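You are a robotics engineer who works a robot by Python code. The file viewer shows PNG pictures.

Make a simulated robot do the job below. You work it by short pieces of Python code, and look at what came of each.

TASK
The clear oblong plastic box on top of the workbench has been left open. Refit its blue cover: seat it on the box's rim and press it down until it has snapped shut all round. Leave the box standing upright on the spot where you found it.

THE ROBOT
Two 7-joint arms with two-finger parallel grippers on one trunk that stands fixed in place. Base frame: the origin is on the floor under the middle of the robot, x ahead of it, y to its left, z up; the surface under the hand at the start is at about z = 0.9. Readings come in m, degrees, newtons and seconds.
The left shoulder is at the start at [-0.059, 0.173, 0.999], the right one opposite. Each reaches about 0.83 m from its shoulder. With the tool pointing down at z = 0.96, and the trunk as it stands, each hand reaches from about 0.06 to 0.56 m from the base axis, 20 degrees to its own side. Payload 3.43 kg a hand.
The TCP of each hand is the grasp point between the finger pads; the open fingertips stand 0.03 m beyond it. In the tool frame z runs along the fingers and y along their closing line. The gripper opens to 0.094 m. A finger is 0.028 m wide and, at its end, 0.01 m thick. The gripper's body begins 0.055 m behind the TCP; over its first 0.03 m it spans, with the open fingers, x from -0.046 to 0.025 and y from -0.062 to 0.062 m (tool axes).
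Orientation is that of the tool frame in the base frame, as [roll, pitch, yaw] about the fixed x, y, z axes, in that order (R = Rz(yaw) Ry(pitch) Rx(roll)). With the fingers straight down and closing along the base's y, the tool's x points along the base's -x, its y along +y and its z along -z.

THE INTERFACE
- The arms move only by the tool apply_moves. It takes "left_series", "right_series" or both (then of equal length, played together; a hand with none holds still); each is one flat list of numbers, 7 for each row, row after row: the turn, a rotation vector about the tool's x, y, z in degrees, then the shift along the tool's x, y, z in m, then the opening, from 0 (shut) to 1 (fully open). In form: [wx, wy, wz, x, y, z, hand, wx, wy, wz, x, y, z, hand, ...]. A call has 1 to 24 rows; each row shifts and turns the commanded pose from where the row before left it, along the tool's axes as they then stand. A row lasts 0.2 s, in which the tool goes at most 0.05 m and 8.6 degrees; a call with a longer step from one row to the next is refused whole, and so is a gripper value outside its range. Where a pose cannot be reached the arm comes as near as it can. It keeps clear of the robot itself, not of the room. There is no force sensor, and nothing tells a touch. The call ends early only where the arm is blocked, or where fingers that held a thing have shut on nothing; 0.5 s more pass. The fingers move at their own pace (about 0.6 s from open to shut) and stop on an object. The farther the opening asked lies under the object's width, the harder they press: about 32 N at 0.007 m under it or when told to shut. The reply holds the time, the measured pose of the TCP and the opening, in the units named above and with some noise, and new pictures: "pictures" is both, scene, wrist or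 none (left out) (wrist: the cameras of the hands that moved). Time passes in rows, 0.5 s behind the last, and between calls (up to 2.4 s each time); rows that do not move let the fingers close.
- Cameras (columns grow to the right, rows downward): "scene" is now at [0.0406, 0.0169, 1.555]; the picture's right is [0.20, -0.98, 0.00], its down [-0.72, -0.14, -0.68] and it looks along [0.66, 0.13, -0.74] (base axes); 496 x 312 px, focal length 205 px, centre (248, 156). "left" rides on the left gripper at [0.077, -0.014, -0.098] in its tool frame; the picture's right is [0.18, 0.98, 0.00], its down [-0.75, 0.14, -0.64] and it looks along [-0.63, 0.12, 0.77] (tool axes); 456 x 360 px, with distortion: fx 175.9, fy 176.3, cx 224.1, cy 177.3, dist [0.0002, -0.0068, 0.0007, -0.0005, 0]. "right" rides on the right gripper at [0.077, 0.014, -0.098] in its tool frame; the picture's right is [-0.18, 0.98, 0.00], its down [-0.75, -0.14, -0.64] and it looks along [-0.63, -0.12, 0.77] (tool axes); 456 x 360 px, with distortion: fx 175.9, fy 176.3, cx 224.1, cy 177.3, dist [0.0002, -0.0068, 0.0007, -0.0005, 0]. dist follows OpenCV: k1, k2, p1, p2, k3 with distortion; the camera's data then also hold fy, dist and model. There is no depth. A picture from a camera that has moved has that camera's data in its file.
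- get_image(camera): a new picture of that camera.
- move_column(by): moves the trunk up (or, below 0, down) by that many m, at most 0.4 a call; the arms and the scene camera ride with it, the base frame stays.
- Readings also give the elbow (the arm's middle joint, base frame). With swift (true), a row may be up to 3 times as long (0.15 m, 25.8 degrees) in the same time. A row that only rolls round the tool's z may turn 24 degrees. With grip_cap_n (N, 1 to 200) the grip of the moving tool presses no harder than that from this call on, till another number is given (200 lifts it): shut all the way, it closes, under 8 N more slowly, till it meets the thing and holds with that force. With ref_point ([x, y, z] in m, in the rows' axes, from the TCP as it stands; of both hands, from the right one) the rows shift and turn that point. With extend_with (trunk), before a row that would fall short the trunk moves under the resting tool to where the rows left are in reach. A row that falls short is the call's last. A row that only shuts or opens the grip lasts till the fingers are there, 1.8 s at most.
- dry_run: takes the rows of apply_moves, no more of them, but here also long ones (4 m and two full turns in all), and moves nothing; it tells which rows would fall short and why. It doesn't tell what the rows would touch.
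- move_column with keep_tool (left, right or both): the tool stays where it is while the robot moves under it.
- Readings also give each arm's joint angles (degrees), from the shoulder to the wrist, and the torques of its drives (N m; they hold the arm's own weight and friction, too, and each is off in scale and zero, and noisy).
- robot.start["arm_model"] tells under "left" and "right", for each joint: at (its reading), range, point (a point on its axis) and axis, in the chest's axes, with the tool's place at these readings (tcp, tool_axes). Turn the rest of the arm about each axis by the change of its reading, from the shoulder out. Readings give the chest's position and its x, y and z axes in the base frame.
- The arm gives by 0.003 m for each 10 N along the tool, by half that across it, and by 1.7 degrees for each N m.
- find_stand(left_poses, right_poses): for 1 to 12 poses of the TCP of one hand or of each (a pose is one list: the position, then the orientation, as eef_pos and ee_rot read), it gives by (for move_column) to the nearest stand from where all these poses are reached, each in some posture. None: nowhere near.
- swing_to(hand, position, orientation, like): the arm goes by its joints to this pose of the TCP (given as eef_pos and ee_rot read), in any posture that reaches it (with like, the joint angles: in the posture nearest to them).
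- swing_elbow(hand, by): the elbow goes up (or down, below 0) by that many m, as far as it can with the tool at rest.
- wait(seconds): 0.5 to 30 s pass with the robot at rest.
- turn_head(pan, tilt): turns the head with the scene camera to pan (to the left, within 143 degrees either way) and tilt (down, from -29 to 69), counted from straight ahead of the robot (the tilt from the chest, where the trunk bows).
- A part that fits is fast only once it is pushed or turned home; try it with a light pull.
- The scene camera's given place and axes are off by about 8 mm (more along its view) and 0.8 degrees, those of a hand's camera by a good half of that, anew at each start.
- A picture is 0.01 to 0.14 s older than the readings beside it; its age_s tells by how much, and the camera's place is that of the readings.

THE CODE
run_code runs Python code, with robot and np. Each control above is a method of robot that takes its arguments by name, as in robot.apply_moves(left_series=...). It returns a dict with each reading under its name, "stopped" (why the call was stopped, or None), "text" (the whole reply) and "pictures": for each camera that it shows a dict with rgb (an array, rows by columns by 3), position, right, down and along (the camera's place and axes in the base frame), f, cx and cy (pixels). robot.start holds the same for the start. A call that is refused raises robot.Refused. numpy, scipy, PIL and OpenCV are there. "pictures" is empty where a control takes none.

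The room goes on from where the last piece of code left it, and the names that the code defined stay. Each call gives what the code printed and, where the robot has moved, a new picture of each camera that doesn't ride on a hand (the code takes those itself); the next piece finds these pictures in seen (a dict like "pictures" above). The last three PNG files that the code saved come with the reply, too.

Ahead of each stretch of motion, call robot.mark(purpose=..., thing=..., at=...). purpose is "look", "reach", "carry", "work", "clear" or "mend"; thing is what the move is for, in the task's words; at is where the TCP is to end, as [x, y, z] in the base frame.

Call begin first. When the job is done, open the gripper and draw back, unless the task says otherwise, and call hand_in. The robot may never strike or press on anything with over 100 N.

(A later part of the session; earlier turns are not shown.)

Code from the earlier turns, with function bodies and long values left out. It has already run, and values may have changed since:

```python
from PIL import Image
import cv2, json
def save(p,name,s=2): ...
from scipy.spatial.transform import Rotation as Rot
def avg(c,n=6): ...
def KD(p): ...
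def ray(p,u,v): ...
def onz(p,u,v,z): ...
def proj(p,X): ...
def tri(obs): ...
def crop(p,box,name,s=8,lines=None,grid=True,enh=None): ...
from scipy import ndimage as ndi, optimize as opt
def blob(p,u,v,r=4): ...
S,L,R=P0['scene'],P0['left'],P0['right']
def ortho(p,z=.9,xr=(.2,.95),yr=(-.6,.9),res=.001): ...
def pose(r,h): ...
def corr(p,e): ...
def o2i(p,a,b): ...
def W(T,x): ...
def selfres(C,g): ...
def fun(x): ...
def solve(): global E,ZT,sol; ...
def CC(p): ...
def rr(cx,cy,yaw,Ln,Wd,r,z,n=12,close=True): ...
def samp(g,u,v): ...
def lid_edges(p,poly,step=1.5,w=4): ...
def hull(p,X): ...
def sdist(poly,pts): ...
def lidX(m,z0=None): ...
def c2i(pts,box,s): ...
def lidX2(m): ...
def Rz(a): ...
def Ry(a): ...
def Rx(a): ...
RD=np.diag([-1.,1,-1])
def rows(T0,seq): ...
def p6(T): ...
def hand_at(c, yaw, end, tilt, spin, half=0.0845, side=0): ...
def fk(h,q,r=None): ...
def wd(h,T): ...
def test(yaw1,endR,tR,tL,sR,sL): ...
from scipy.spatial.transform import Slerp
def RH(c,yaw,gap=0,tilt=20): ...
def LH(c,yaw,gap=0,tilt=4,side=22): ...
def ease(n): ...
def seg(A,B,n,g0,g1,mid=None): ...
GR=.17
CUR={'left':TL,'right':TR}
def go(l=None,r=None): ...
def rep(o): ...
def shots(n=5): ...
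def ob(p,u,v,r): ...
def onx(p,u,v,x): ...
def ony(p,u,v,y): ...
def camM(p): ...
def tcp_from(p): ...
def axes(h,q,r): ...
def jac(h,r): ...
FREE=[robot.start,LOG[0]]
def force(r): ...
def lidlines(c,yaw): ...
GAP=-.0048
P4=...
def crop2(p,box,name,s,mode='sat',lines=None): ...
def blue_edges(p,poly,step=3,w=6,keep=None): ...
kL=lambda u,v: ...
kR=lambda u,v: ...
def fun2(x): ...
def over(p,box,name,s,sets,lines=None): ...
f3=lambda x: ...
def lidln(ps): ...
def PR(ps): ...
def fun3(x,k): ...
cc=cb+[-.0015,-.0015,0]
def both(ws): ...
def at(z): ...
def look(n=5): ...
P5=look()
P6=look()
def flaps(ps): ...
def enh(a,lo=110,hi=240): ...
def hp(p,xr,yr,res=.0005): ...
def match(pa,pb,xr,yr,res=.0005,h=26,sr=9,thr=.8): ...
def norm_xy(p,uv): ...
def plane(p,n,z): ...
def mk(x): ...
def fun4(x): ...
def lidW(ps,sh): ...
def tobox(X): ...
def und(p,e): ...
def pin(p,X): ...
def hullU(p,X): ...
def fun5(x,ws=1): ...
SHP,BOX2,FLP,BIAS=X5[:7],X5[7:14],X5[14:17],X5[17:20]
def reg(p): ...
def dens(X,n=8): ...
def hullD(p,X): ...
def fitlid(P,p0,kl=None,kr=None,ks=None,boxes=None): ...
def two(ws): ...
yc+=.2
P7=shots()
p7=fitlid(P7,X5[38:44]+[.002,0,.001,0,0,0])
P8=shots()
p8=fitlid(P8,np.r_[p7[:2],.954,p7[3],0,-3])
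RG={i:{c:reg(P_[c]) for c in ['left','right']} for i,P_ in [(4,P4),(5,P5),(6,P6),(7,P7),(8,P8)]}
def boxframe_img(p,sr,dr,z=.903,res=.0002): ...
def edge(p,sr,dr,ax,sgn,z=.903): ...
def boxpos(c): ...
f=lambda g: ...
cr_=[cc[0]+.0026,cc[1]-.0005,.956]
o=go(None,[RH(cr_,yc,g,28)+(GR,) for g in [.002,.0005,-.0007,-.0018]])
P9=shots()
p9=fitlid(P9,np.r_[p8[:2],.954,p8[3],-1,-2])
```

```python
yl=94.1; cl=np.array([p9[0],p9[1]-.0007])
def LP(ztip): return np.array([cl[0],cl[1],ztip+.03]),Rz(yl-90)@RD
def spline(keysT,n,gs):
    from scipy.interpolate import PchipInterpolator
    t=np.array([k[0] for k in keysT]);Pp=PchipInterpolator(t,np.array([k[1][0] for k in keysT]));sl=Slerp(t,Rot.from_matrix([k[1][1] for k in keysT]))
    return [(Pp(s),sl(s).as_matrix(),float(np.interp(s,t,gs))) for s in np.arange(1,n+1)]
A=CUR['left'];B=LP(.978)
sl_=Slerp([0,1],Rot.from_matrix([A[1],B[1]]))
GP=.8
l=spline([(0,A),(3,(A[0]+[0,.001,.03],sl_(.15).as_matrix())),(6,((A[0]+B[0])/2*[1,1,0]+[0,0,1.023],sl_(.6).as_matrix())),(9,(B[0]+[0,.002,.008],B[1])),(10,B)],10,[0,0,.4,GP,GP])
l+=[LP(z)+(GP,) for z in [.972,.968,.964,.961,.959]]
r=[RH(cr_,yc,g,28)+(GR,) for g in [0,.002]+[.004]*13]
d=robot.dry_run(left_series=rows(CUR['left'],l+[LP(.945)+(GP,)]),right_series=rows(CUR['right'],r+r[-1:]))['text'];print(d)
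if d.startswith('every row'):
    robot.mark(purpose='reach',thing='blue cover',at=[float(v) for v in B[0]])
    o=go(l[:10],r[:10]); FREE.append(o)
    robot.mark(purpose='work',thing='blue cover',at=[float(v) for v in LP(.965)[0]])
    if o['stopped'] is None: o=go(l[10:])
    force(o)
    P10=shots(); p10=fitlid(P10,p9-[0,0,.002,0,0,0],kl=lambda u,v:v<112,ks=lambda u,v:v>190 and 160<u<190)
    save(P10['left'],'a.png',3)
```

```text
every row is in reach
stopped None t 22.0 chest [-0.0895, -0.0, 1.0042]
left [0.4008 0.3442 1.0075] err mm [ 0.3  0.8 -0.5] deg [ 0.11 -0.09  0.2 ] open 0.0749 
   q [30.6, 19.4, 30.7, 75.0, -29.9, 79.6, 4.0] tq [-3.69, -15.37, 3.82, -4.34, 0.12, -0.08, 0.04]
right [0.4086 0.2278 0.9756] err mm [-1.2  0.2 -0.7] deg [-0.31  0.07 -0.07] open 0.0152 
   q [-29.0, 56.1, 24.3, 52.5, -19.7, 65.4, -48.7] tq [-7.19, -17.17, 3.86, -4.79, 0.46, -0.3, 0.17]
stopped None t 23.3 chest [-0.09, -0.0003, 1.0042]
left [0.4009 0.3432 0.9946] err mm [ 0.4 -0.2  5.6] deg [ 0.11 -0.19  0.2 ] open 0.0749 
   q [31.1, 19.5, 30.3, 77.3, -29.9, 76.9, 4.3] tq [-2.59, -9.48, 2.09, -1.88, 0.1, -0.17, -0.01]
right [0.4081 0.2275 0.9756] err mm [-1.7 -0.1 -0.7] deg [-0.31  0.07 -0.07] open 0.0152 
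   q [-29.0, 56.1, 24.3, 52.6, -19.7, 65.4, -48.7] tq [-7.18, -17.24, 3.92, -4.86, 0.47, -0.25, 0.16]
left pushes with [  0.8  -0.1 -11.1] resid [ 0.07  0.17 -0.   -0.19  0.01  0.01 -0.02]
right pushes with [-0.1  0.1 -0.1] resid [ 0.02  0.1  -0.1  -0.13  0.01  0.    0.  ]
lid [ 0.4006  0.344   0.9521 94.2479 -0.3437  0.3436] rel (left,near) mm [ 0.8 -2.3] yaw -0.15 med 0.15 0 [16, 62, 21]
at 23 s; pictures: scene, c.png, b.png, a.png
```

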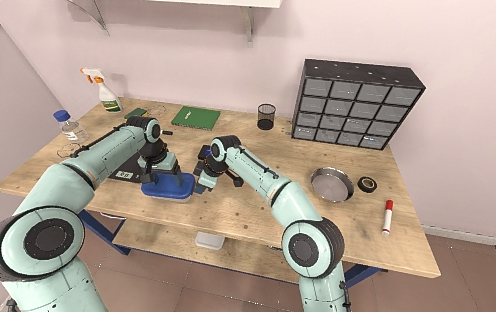

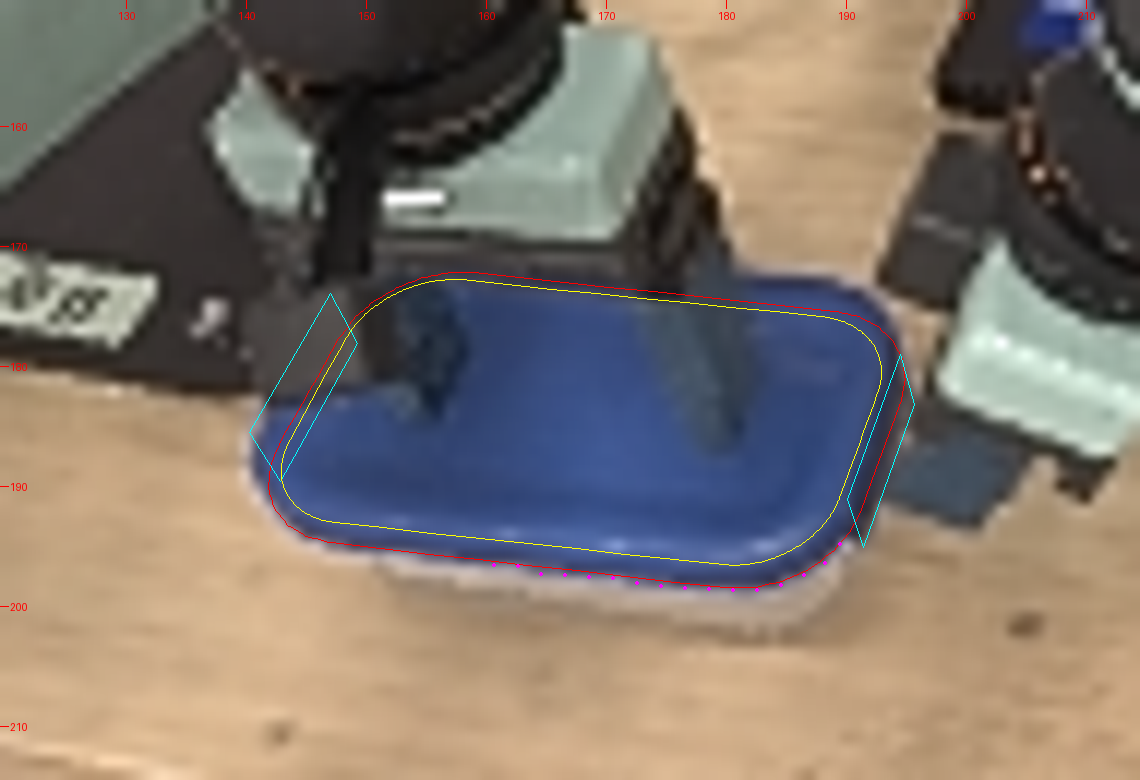

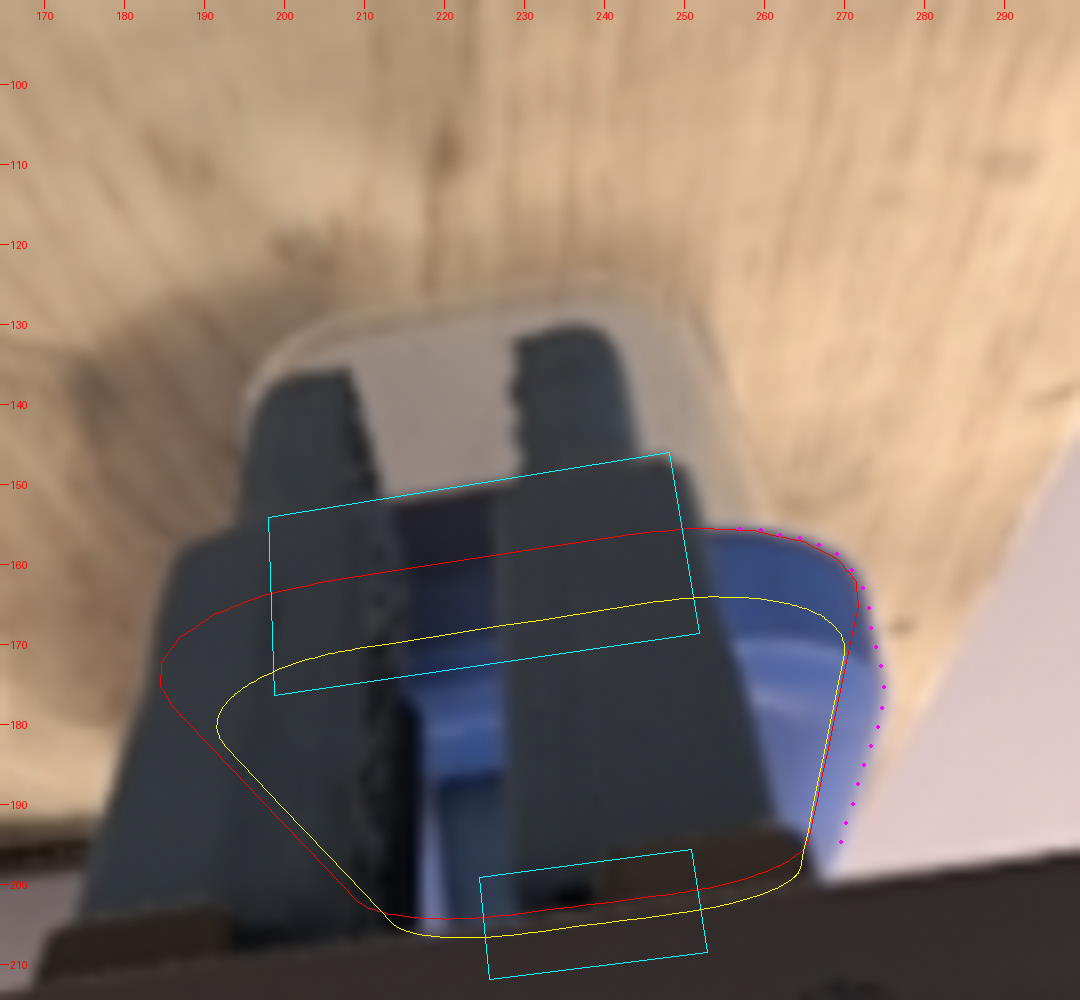

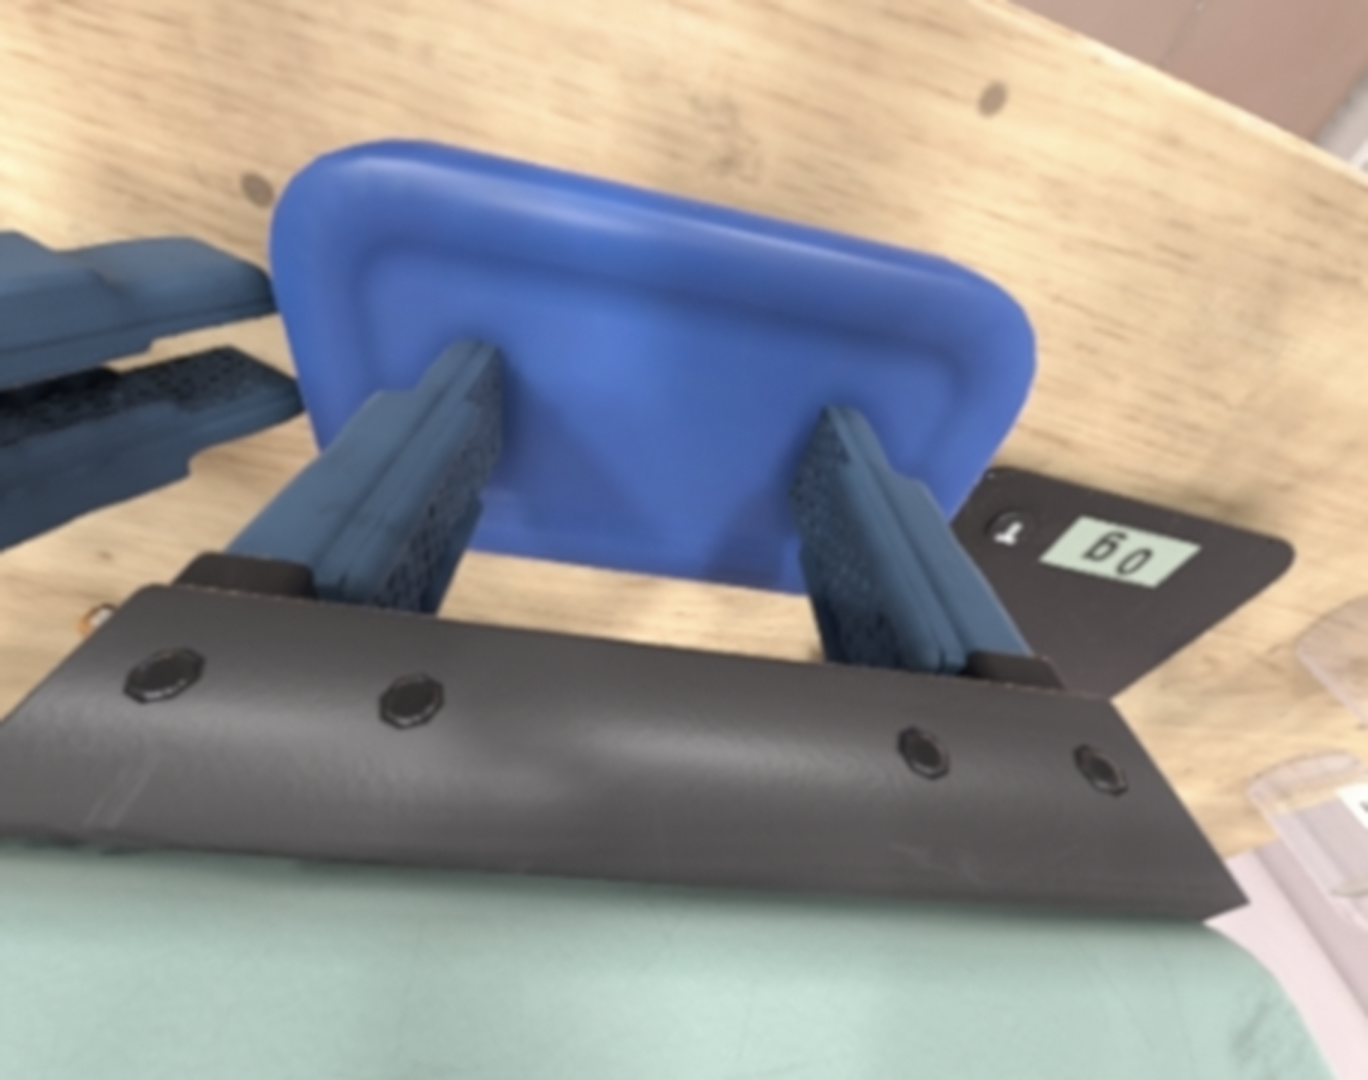

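```python
def flapv(p):
    g=p['rgb'][140:165,216:225,0].astype(float).mean(1); th=(g[:4].mean()+g[-4:].mean())/2
    j=np.where((g[:-1]>=th)&(g[1:]<th))[0][0]; return round(140+j+(g[j]-th)/(g[j]-g[j+1]),2)
o=go([LP(z)+(GP,) for z in [.956,.953,.951,.949]]); force(o)
P11=shots(); p11=fitlid(P11,p10-[0,0,.001,0,0,0],kl=lambda u,v:v<112,ks=lambda u,v:v>190 and 160<u<190)
print(flapv(P10['right']),flapv(P11['right']))
```

```text
stopped None t 24.4 chest [-0.0908, -0.0011, 1.0037]
left [0.4007 0.3431 0.9944] err mm [ 0.2 -0.3 15.4] deg [ 0.04 -0.5   0.2 ] open 0.0749 
   q [31.1, 19.4, 30.2, 77.5, -29.9, 76.4, 4.3] tq [-1.27, -0.76, -0.08, 3.18, 0.46, -0.36, 0.01]
right [0.4092 0.2282 0.9763] err mm [-0.6  0.6 -0. ] deg [-0.3  -0.02 -0.12] open 0.0152 
   q [-29.0, 56.2, 24.3, 52.5, -19.7, 65.5, -48.8] tq [-7.12, -16.93, 3.87, -4.78, 0.47, -0.31, 0.17]
left pushes with [  1.8  -1.7 -29.6] resid [-0.23  0.07 -0.06 -0.02 -0.01  0.   -0.  ]
right pushes with [ 0.1  0.6 -0.5] resid [ 0.1   0.11 -0.11 -0.14  0.01  0.    0.01]
lid [ 0.4007  0.3438  0.9521 94.2783 -0.3649  0.1621] rel (left,near) mm [ 0.6 -2.3] yaw -0.12 med 0.17 0 [16, 62, 21]
151.12 150.62
at 24 s; pictures: scene, c.png, a.png, b.png
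```

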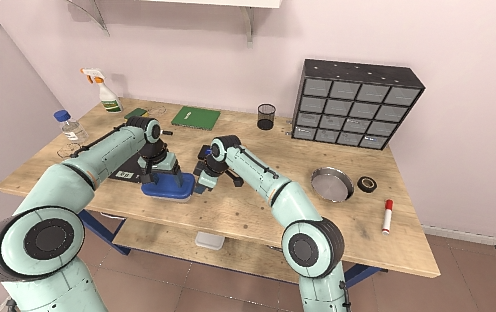

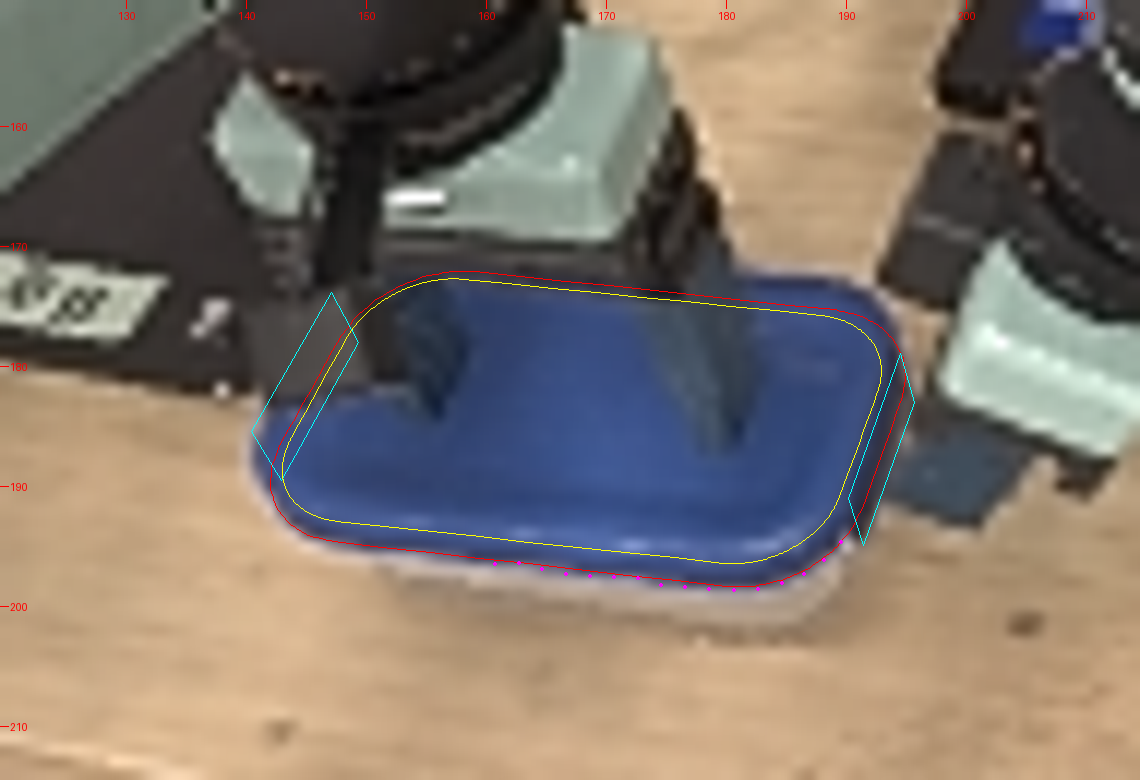

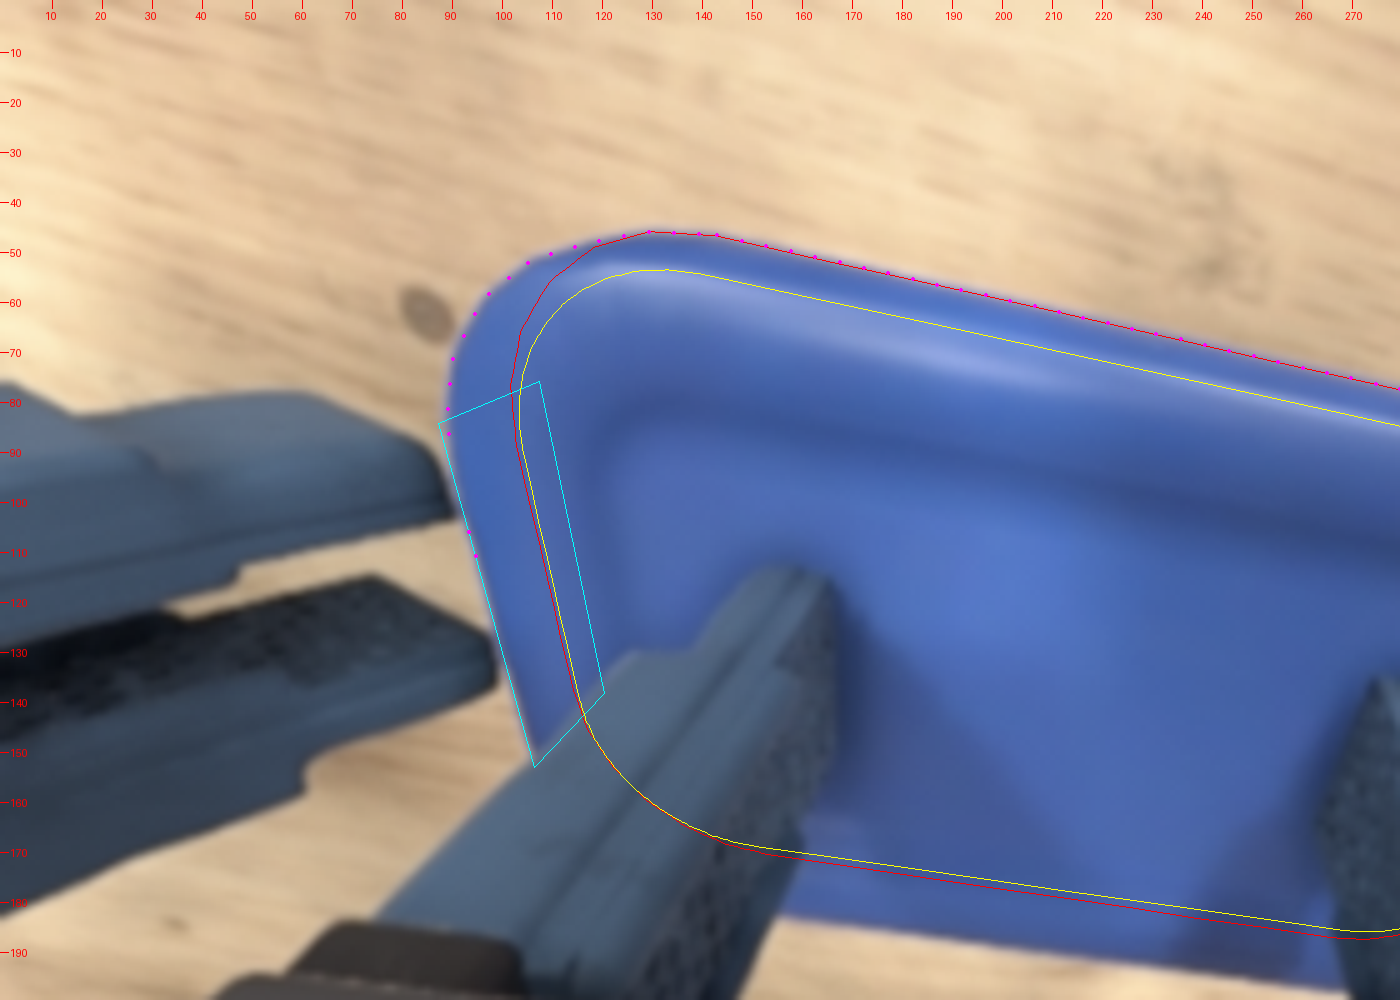

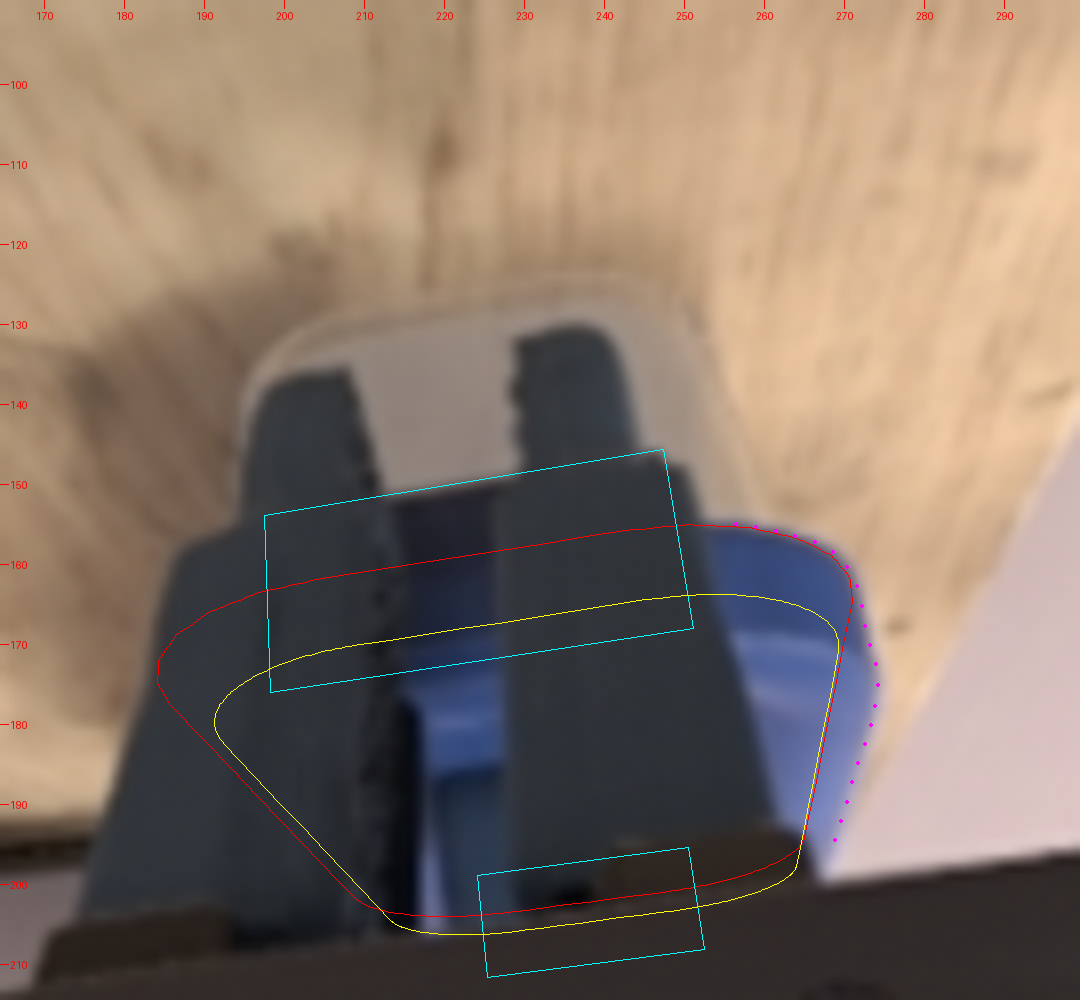

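```python
o=go([LP(z)+(GP,) for z in [.946,.944,.9425]]); force(o)
P12=shots(); p12=fitlid(P12,p11-[0,0,.001,0,0,0],kl=lambda u,v:v<112,ks=lambda u,v:v>190 and 160<u<190)
print(flapv(P12['right']))
```

```text
stopped None t 25.2 chest [-0.0904, -0.0021, 1.003]
left [0.4007 0.343  0.9942] err mm [ 0.2 -0.4 21.7] deg [ 0.15 -0.69  0.2 ] open 0.0749 
   q [31.2, 19.5, 30.1, 77.6, -29.9, 76.2, 4.2] tq [0.73, 5.11, -2.03, 6.6, 0.48, -0.6, -0.06]
right [0.4071 0.2267 0.9771] err mm [-2.7 -0.9  0.8] deg [-0.2  -0.01 -0.02] open 0.0152 
   q [-29.0, 56.2, 24.3, 52.5, -19.7, 65.5, -48.8] tq [-7.14, -17.26, 3.88, -4.7, 0.47, -0.3, 0.17]
left pushes with [  2.9  -1.7 -42.9] resid [ 0.16 -0.26 -0.11  0.18  0.01 -0.01 -0.07]
right pushes with [ 0.1  0.4 -0.2] resid [ 0.08 -0.03 -0.13  0.02  0.01 -0.    0.01]
lid [ 0.4007  0.344   0.9518 94.2584 -0.2258  0.1057] rel (left,near) mm [ 0.8 -2.4] yaw -0.14 med 0.19 0 [16, 64, 21]
150.47
at 25 s; pictures: scene, c.png, a.png, b.png
```

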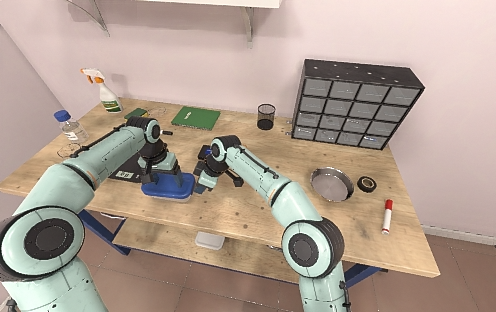

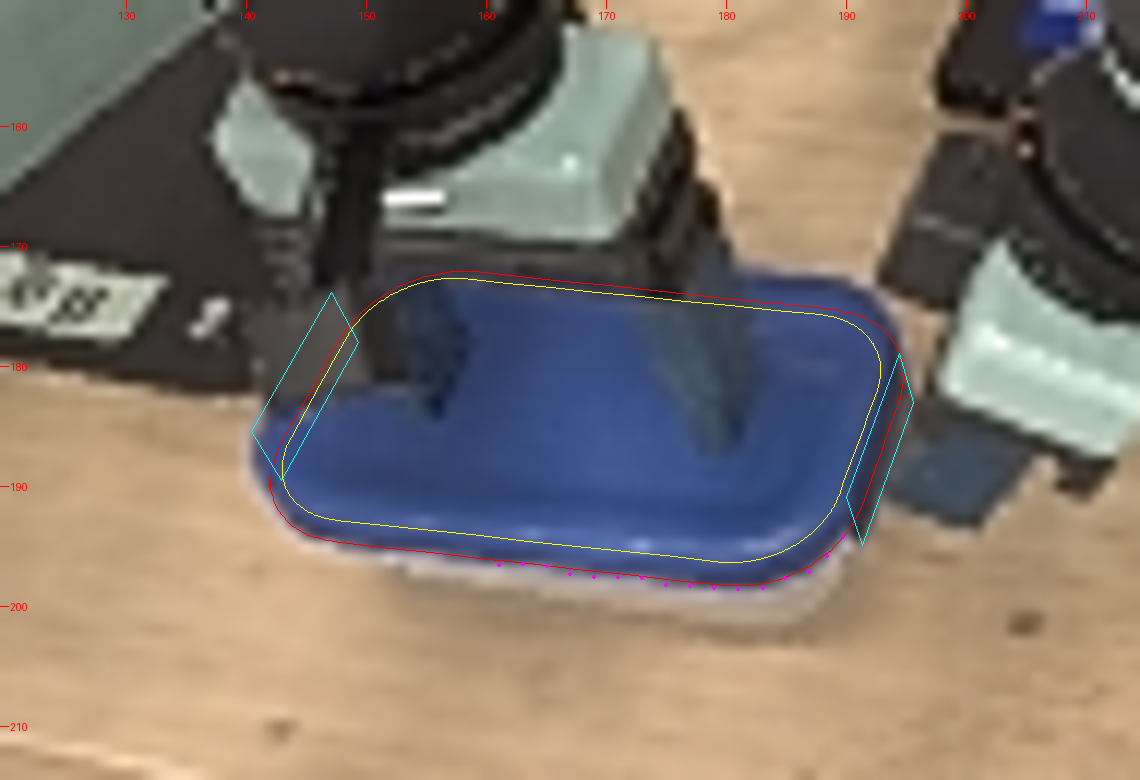

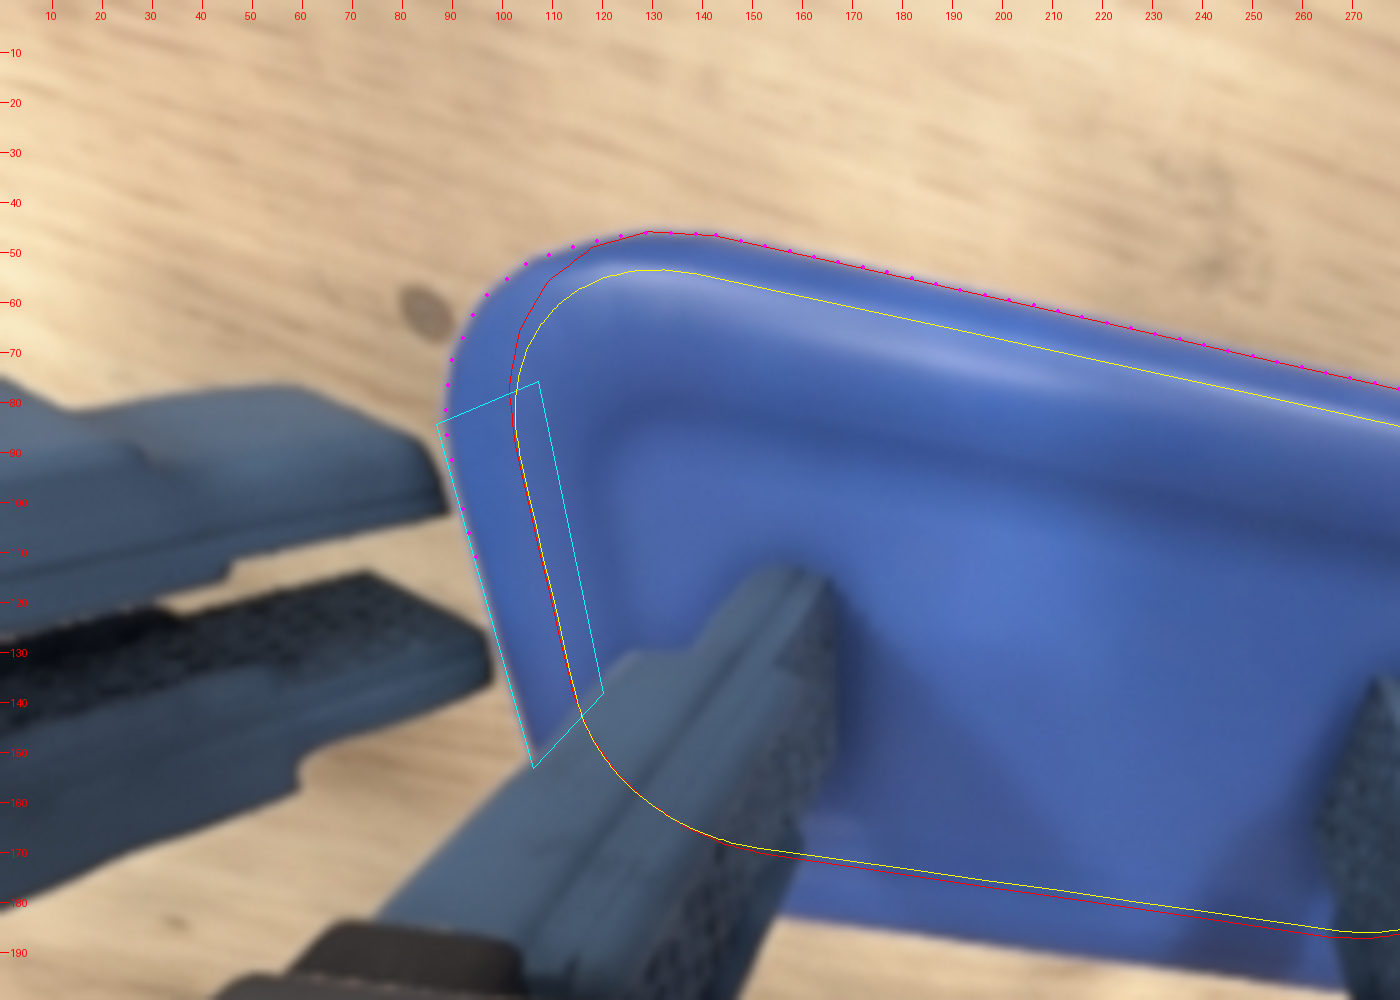

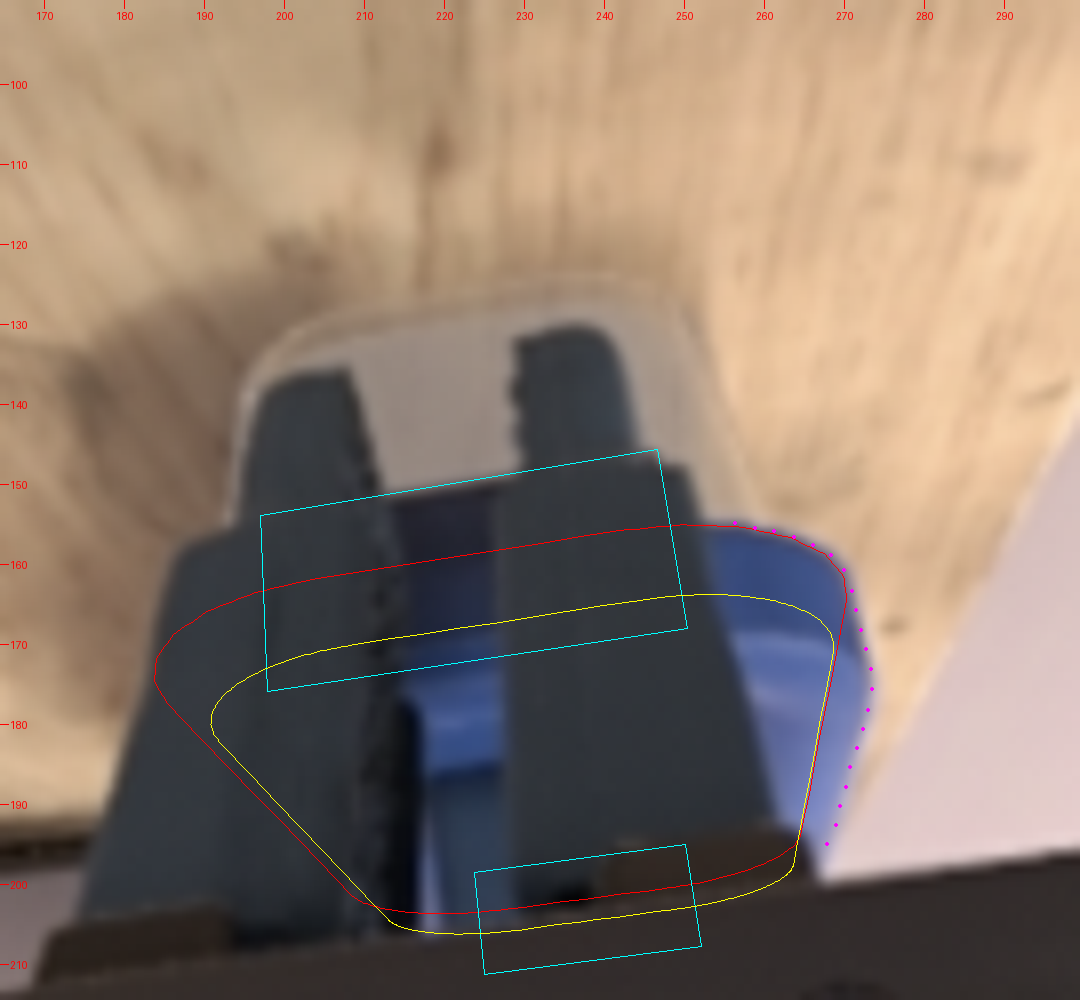

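```python
cg=np.array([cr_[0],cr_[1]+.0008,.957])
A=LP(.976);B=LH(cg,yc,.005); sl_=Slerp([0,1],Rot.from_matrix([A[1],B[1]]))
l=[LP(z)+(GP,) for z in [.950,.962,.976]]
l+=spline([(0,A),(2,(A[0]+[-.002,.02,.014],sl_(.2).as_matrix())),(5,(B[0]*[1,1,0]+[0,-.004,1.016],sl_(.8).as_matrix())),(6,(B[0]+[0,.004,.025],sl_(.95).as_matrix())),(8,(B[0]+[0,.002,.004],B[1])),(9,B)],9,[GP,.4,0,0,0,0])
d=robot.dry_run(left_series=rows(CUR['left'],l))['text'];print(d)
robot.mark(purpose='reach',thing='blue cover',at=[float(v) for v in B[0]])
o=go(l); force(o)
P13=shots(); p13=fitlid(P13,p12); RG13={c:reg(P13[c]) for c in ['left','right']}; print(boxpos(RG13))
```

```text
every row is in reach
stopped None t 28.0 chest [-0.0896, -0.0007, 1.0043]
left [0.3822 0.4428 0.9809] err mm [-1.6 -0.9 -0.4] deg [0.1  0.05 0.21] open 0.0 
   q [51.9, 9.5, 26.9, 89.9, -6.5, 46.6, -24.1] tq [-2.97, -13.36, 2.68, -5.07, 0.13, -0.44, 0.04]
right [0.4104 0.2275 0.9768] err mm [ 0.6 -0.1  0.5] deg [-0.31  0.07 -0.07] open 0.0152 
   q [-29.0, 56.2, 24.3, 52.4, -19.7, 65.6, -48.8] tq [-7.13, -17.29, 3.93, -4.74, 0.48, -0.31, 0.16]
left pushes with [ 0.6  0.5 -0.7] resid [-0.49  0.12  0.08 -0.13 -0.04  0.01  0.03]
right pushes with [ 0.1  0.4 -0.2] resid [ 0.12 -0.01 -0.11 -0.    0.01 -0.    0.  ]
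lid [ 0.4005  0.3438  0.9521 94.0587  0.3481 -0.7657] rel (left,near) mm [ 0.6 -2.2] yaw -0.34 med 0.13 0 [41, 56, 22]
{'left': 71.8, 'nearL': 32.0, 'nearR': 35.2, 'right': -70.9, 'rn': 31.2, 'rf': -33.9}
at 28 s; pictures: scene, c.png, a.png, b.png
```

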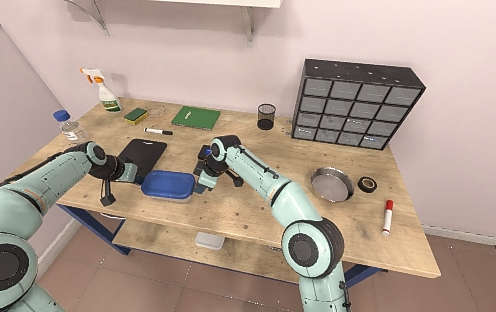

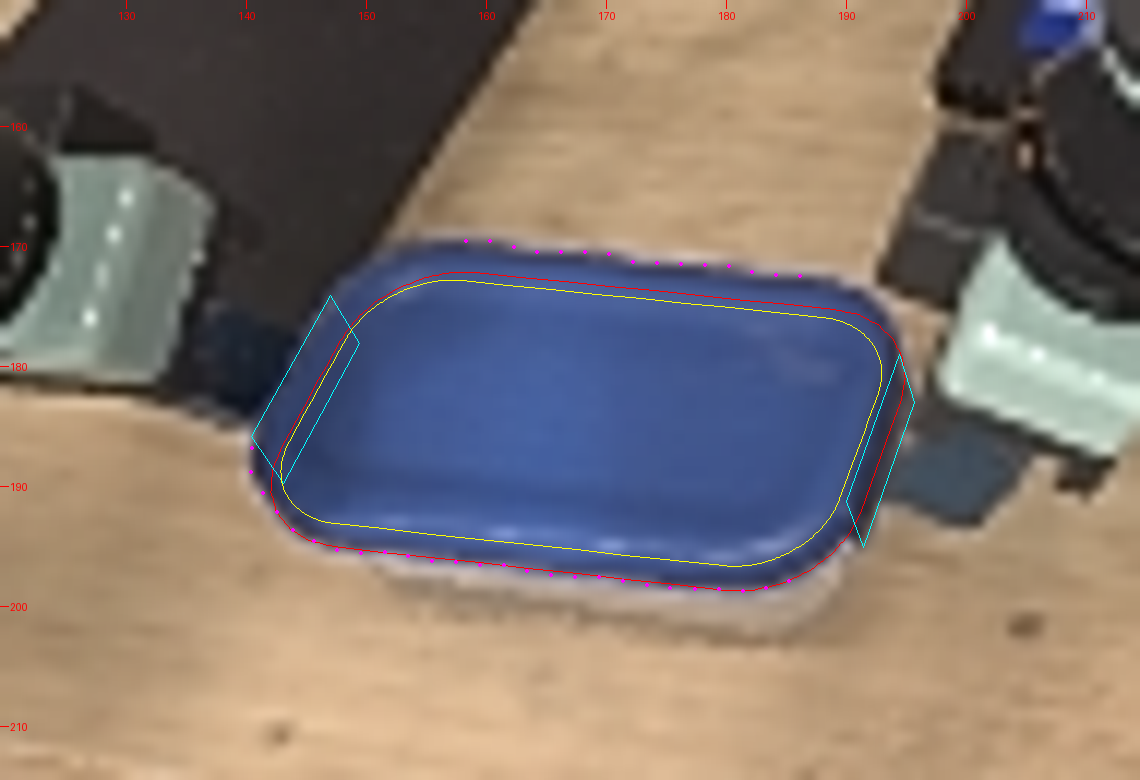

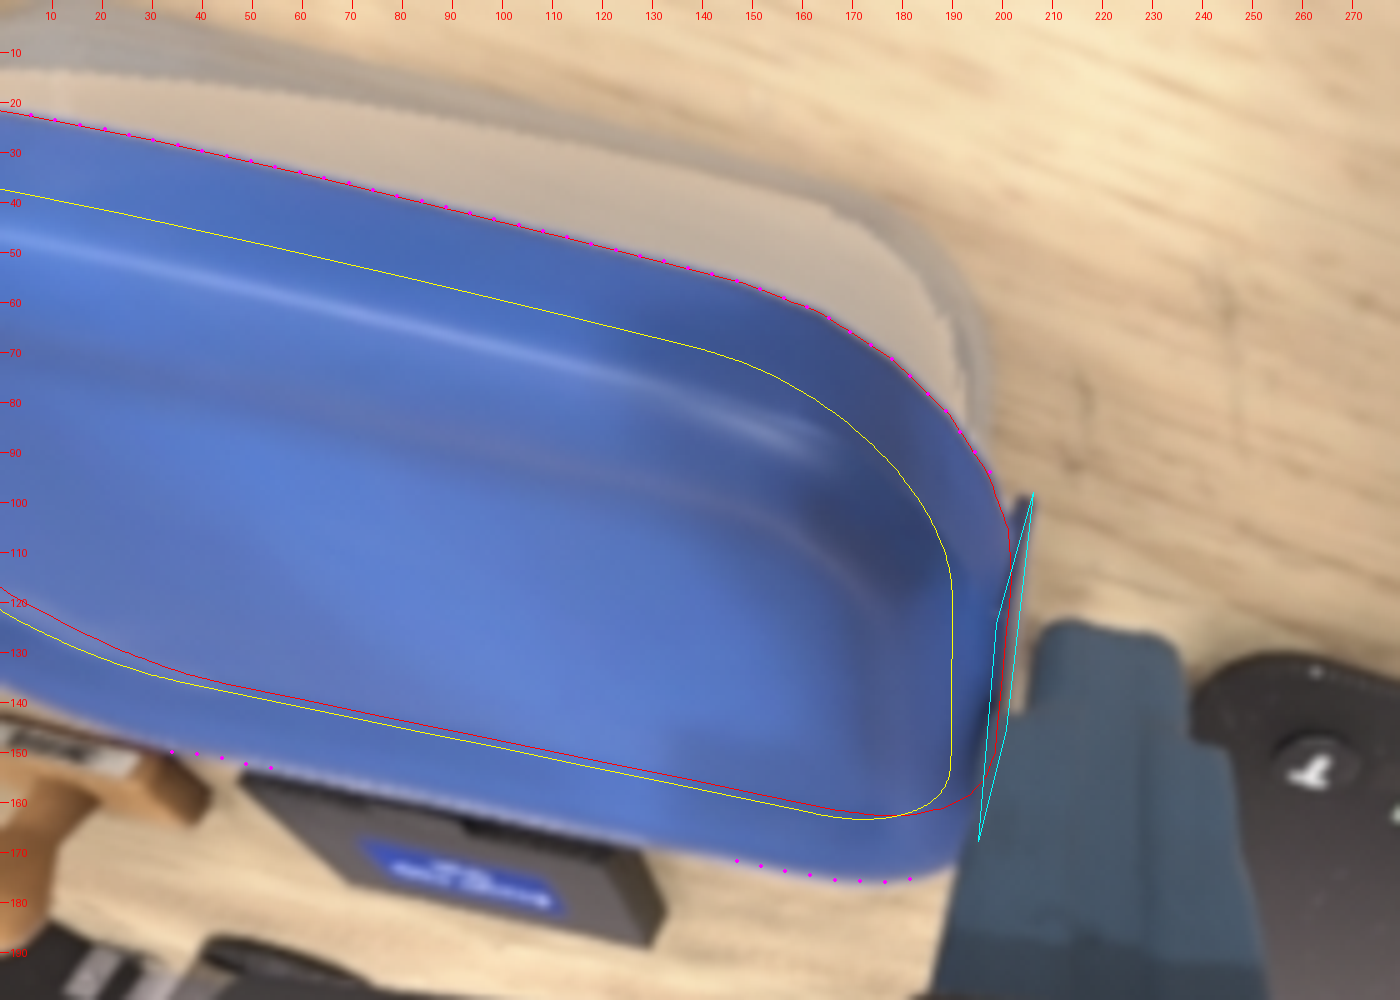

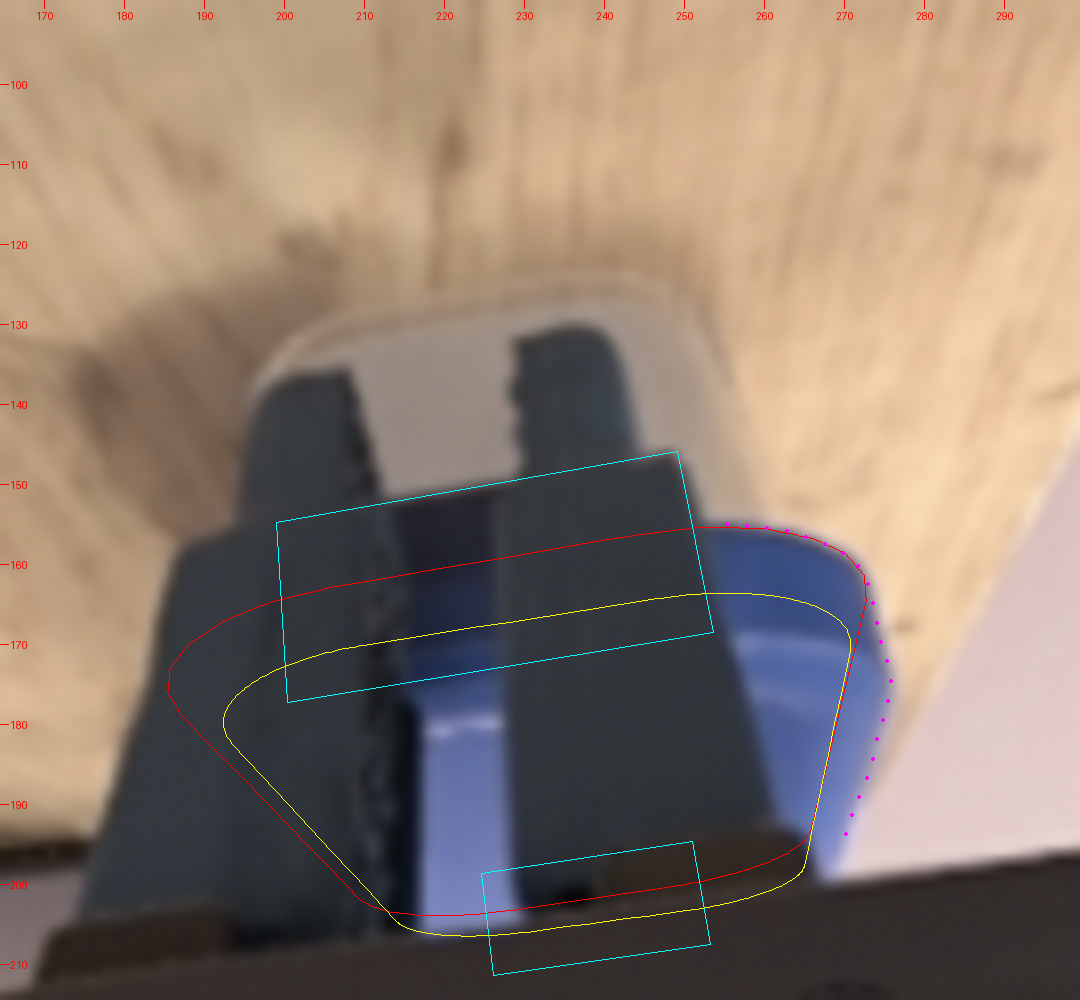

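```python
robot.mark(purpose='work',thing='blue cover',at=[float(v) for v in LH(cg+[0,0,.007],yc,GAP)[0]])
o=both([(cg+[0,0,z],yc,g) for z,g in [(0,.0015),(0,-.001),(0,-.003),(0,GAP),(.002,GAP),(.005,GAP),(.007,GAP)]]); force(o)
P14=shots(); p14=fitlid(P14,p13+[0,0,.006,0,0,0]); RG14={c:reg(P14[c]) for c in ['left','right']}
def pair(c,bx,s,nm):
    ims=[crop(P_[c],bx,nm,s) for P_ in (P13,P14)];W_,H_=ims[0].size;im=Image.new('RGB',(2*W_,H_))
    for i,a in enumerate(ims): im.paste(a,(i*W_,0))
    im.save(nm)
pair('left',(0,0,250,200),3,'a.png');pair('right',(175,95,295,210),6,'b.png');pair('scene',(130,160,205,212),10,'c.png')
```

```text
stopped None t 29.7 chest [-0.0896, -0.0007, 1.0043]
left [0.3826 0.4396 0.9876] err mm [-1.9  5.6 -0.7] deg [0.84 0.13 0.7 ] open 0.0 
   q [51.0, 8.3, 26.8, 90.7, -7.5, 46.7, -22.4] tq [-6.02, -13.68, 6.35, -3.75, 1.6, 0.41, 0.03]
right [0.4115 0.2334 0.9835] err mm [ 2.3 -3.8 -0.8] deg [-0.9  -0.06 -0.22] open 0.0152 
   q [-30.6, 57.5, 23.9, 48.6, -20.0, 68.1, -48.4] tq [-11.58, -15.69, 6.01, -4.82, 1.65, -1.38, 0.25]
left pushes with [ 0.2 -8.5  2. ] resid [ 0.52  0.16 -0.11 -0.19  0.05  0.01  0.02]
right pushes with [-0.6  8.5 -0.2] resid [-0.44  0.34 -0.3  -0.48 -0.    0.02  0.09]
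lid [ 0.4003  0.344   0.957  95.0479 -0.6986 -0.6719] rel (left,near) mm [ 0.9 -2. ] yaw 0.65 med 0.12 0 [41, 61, 25]
at 30 s; pictures: scene, a.png, b.png, c.png
```

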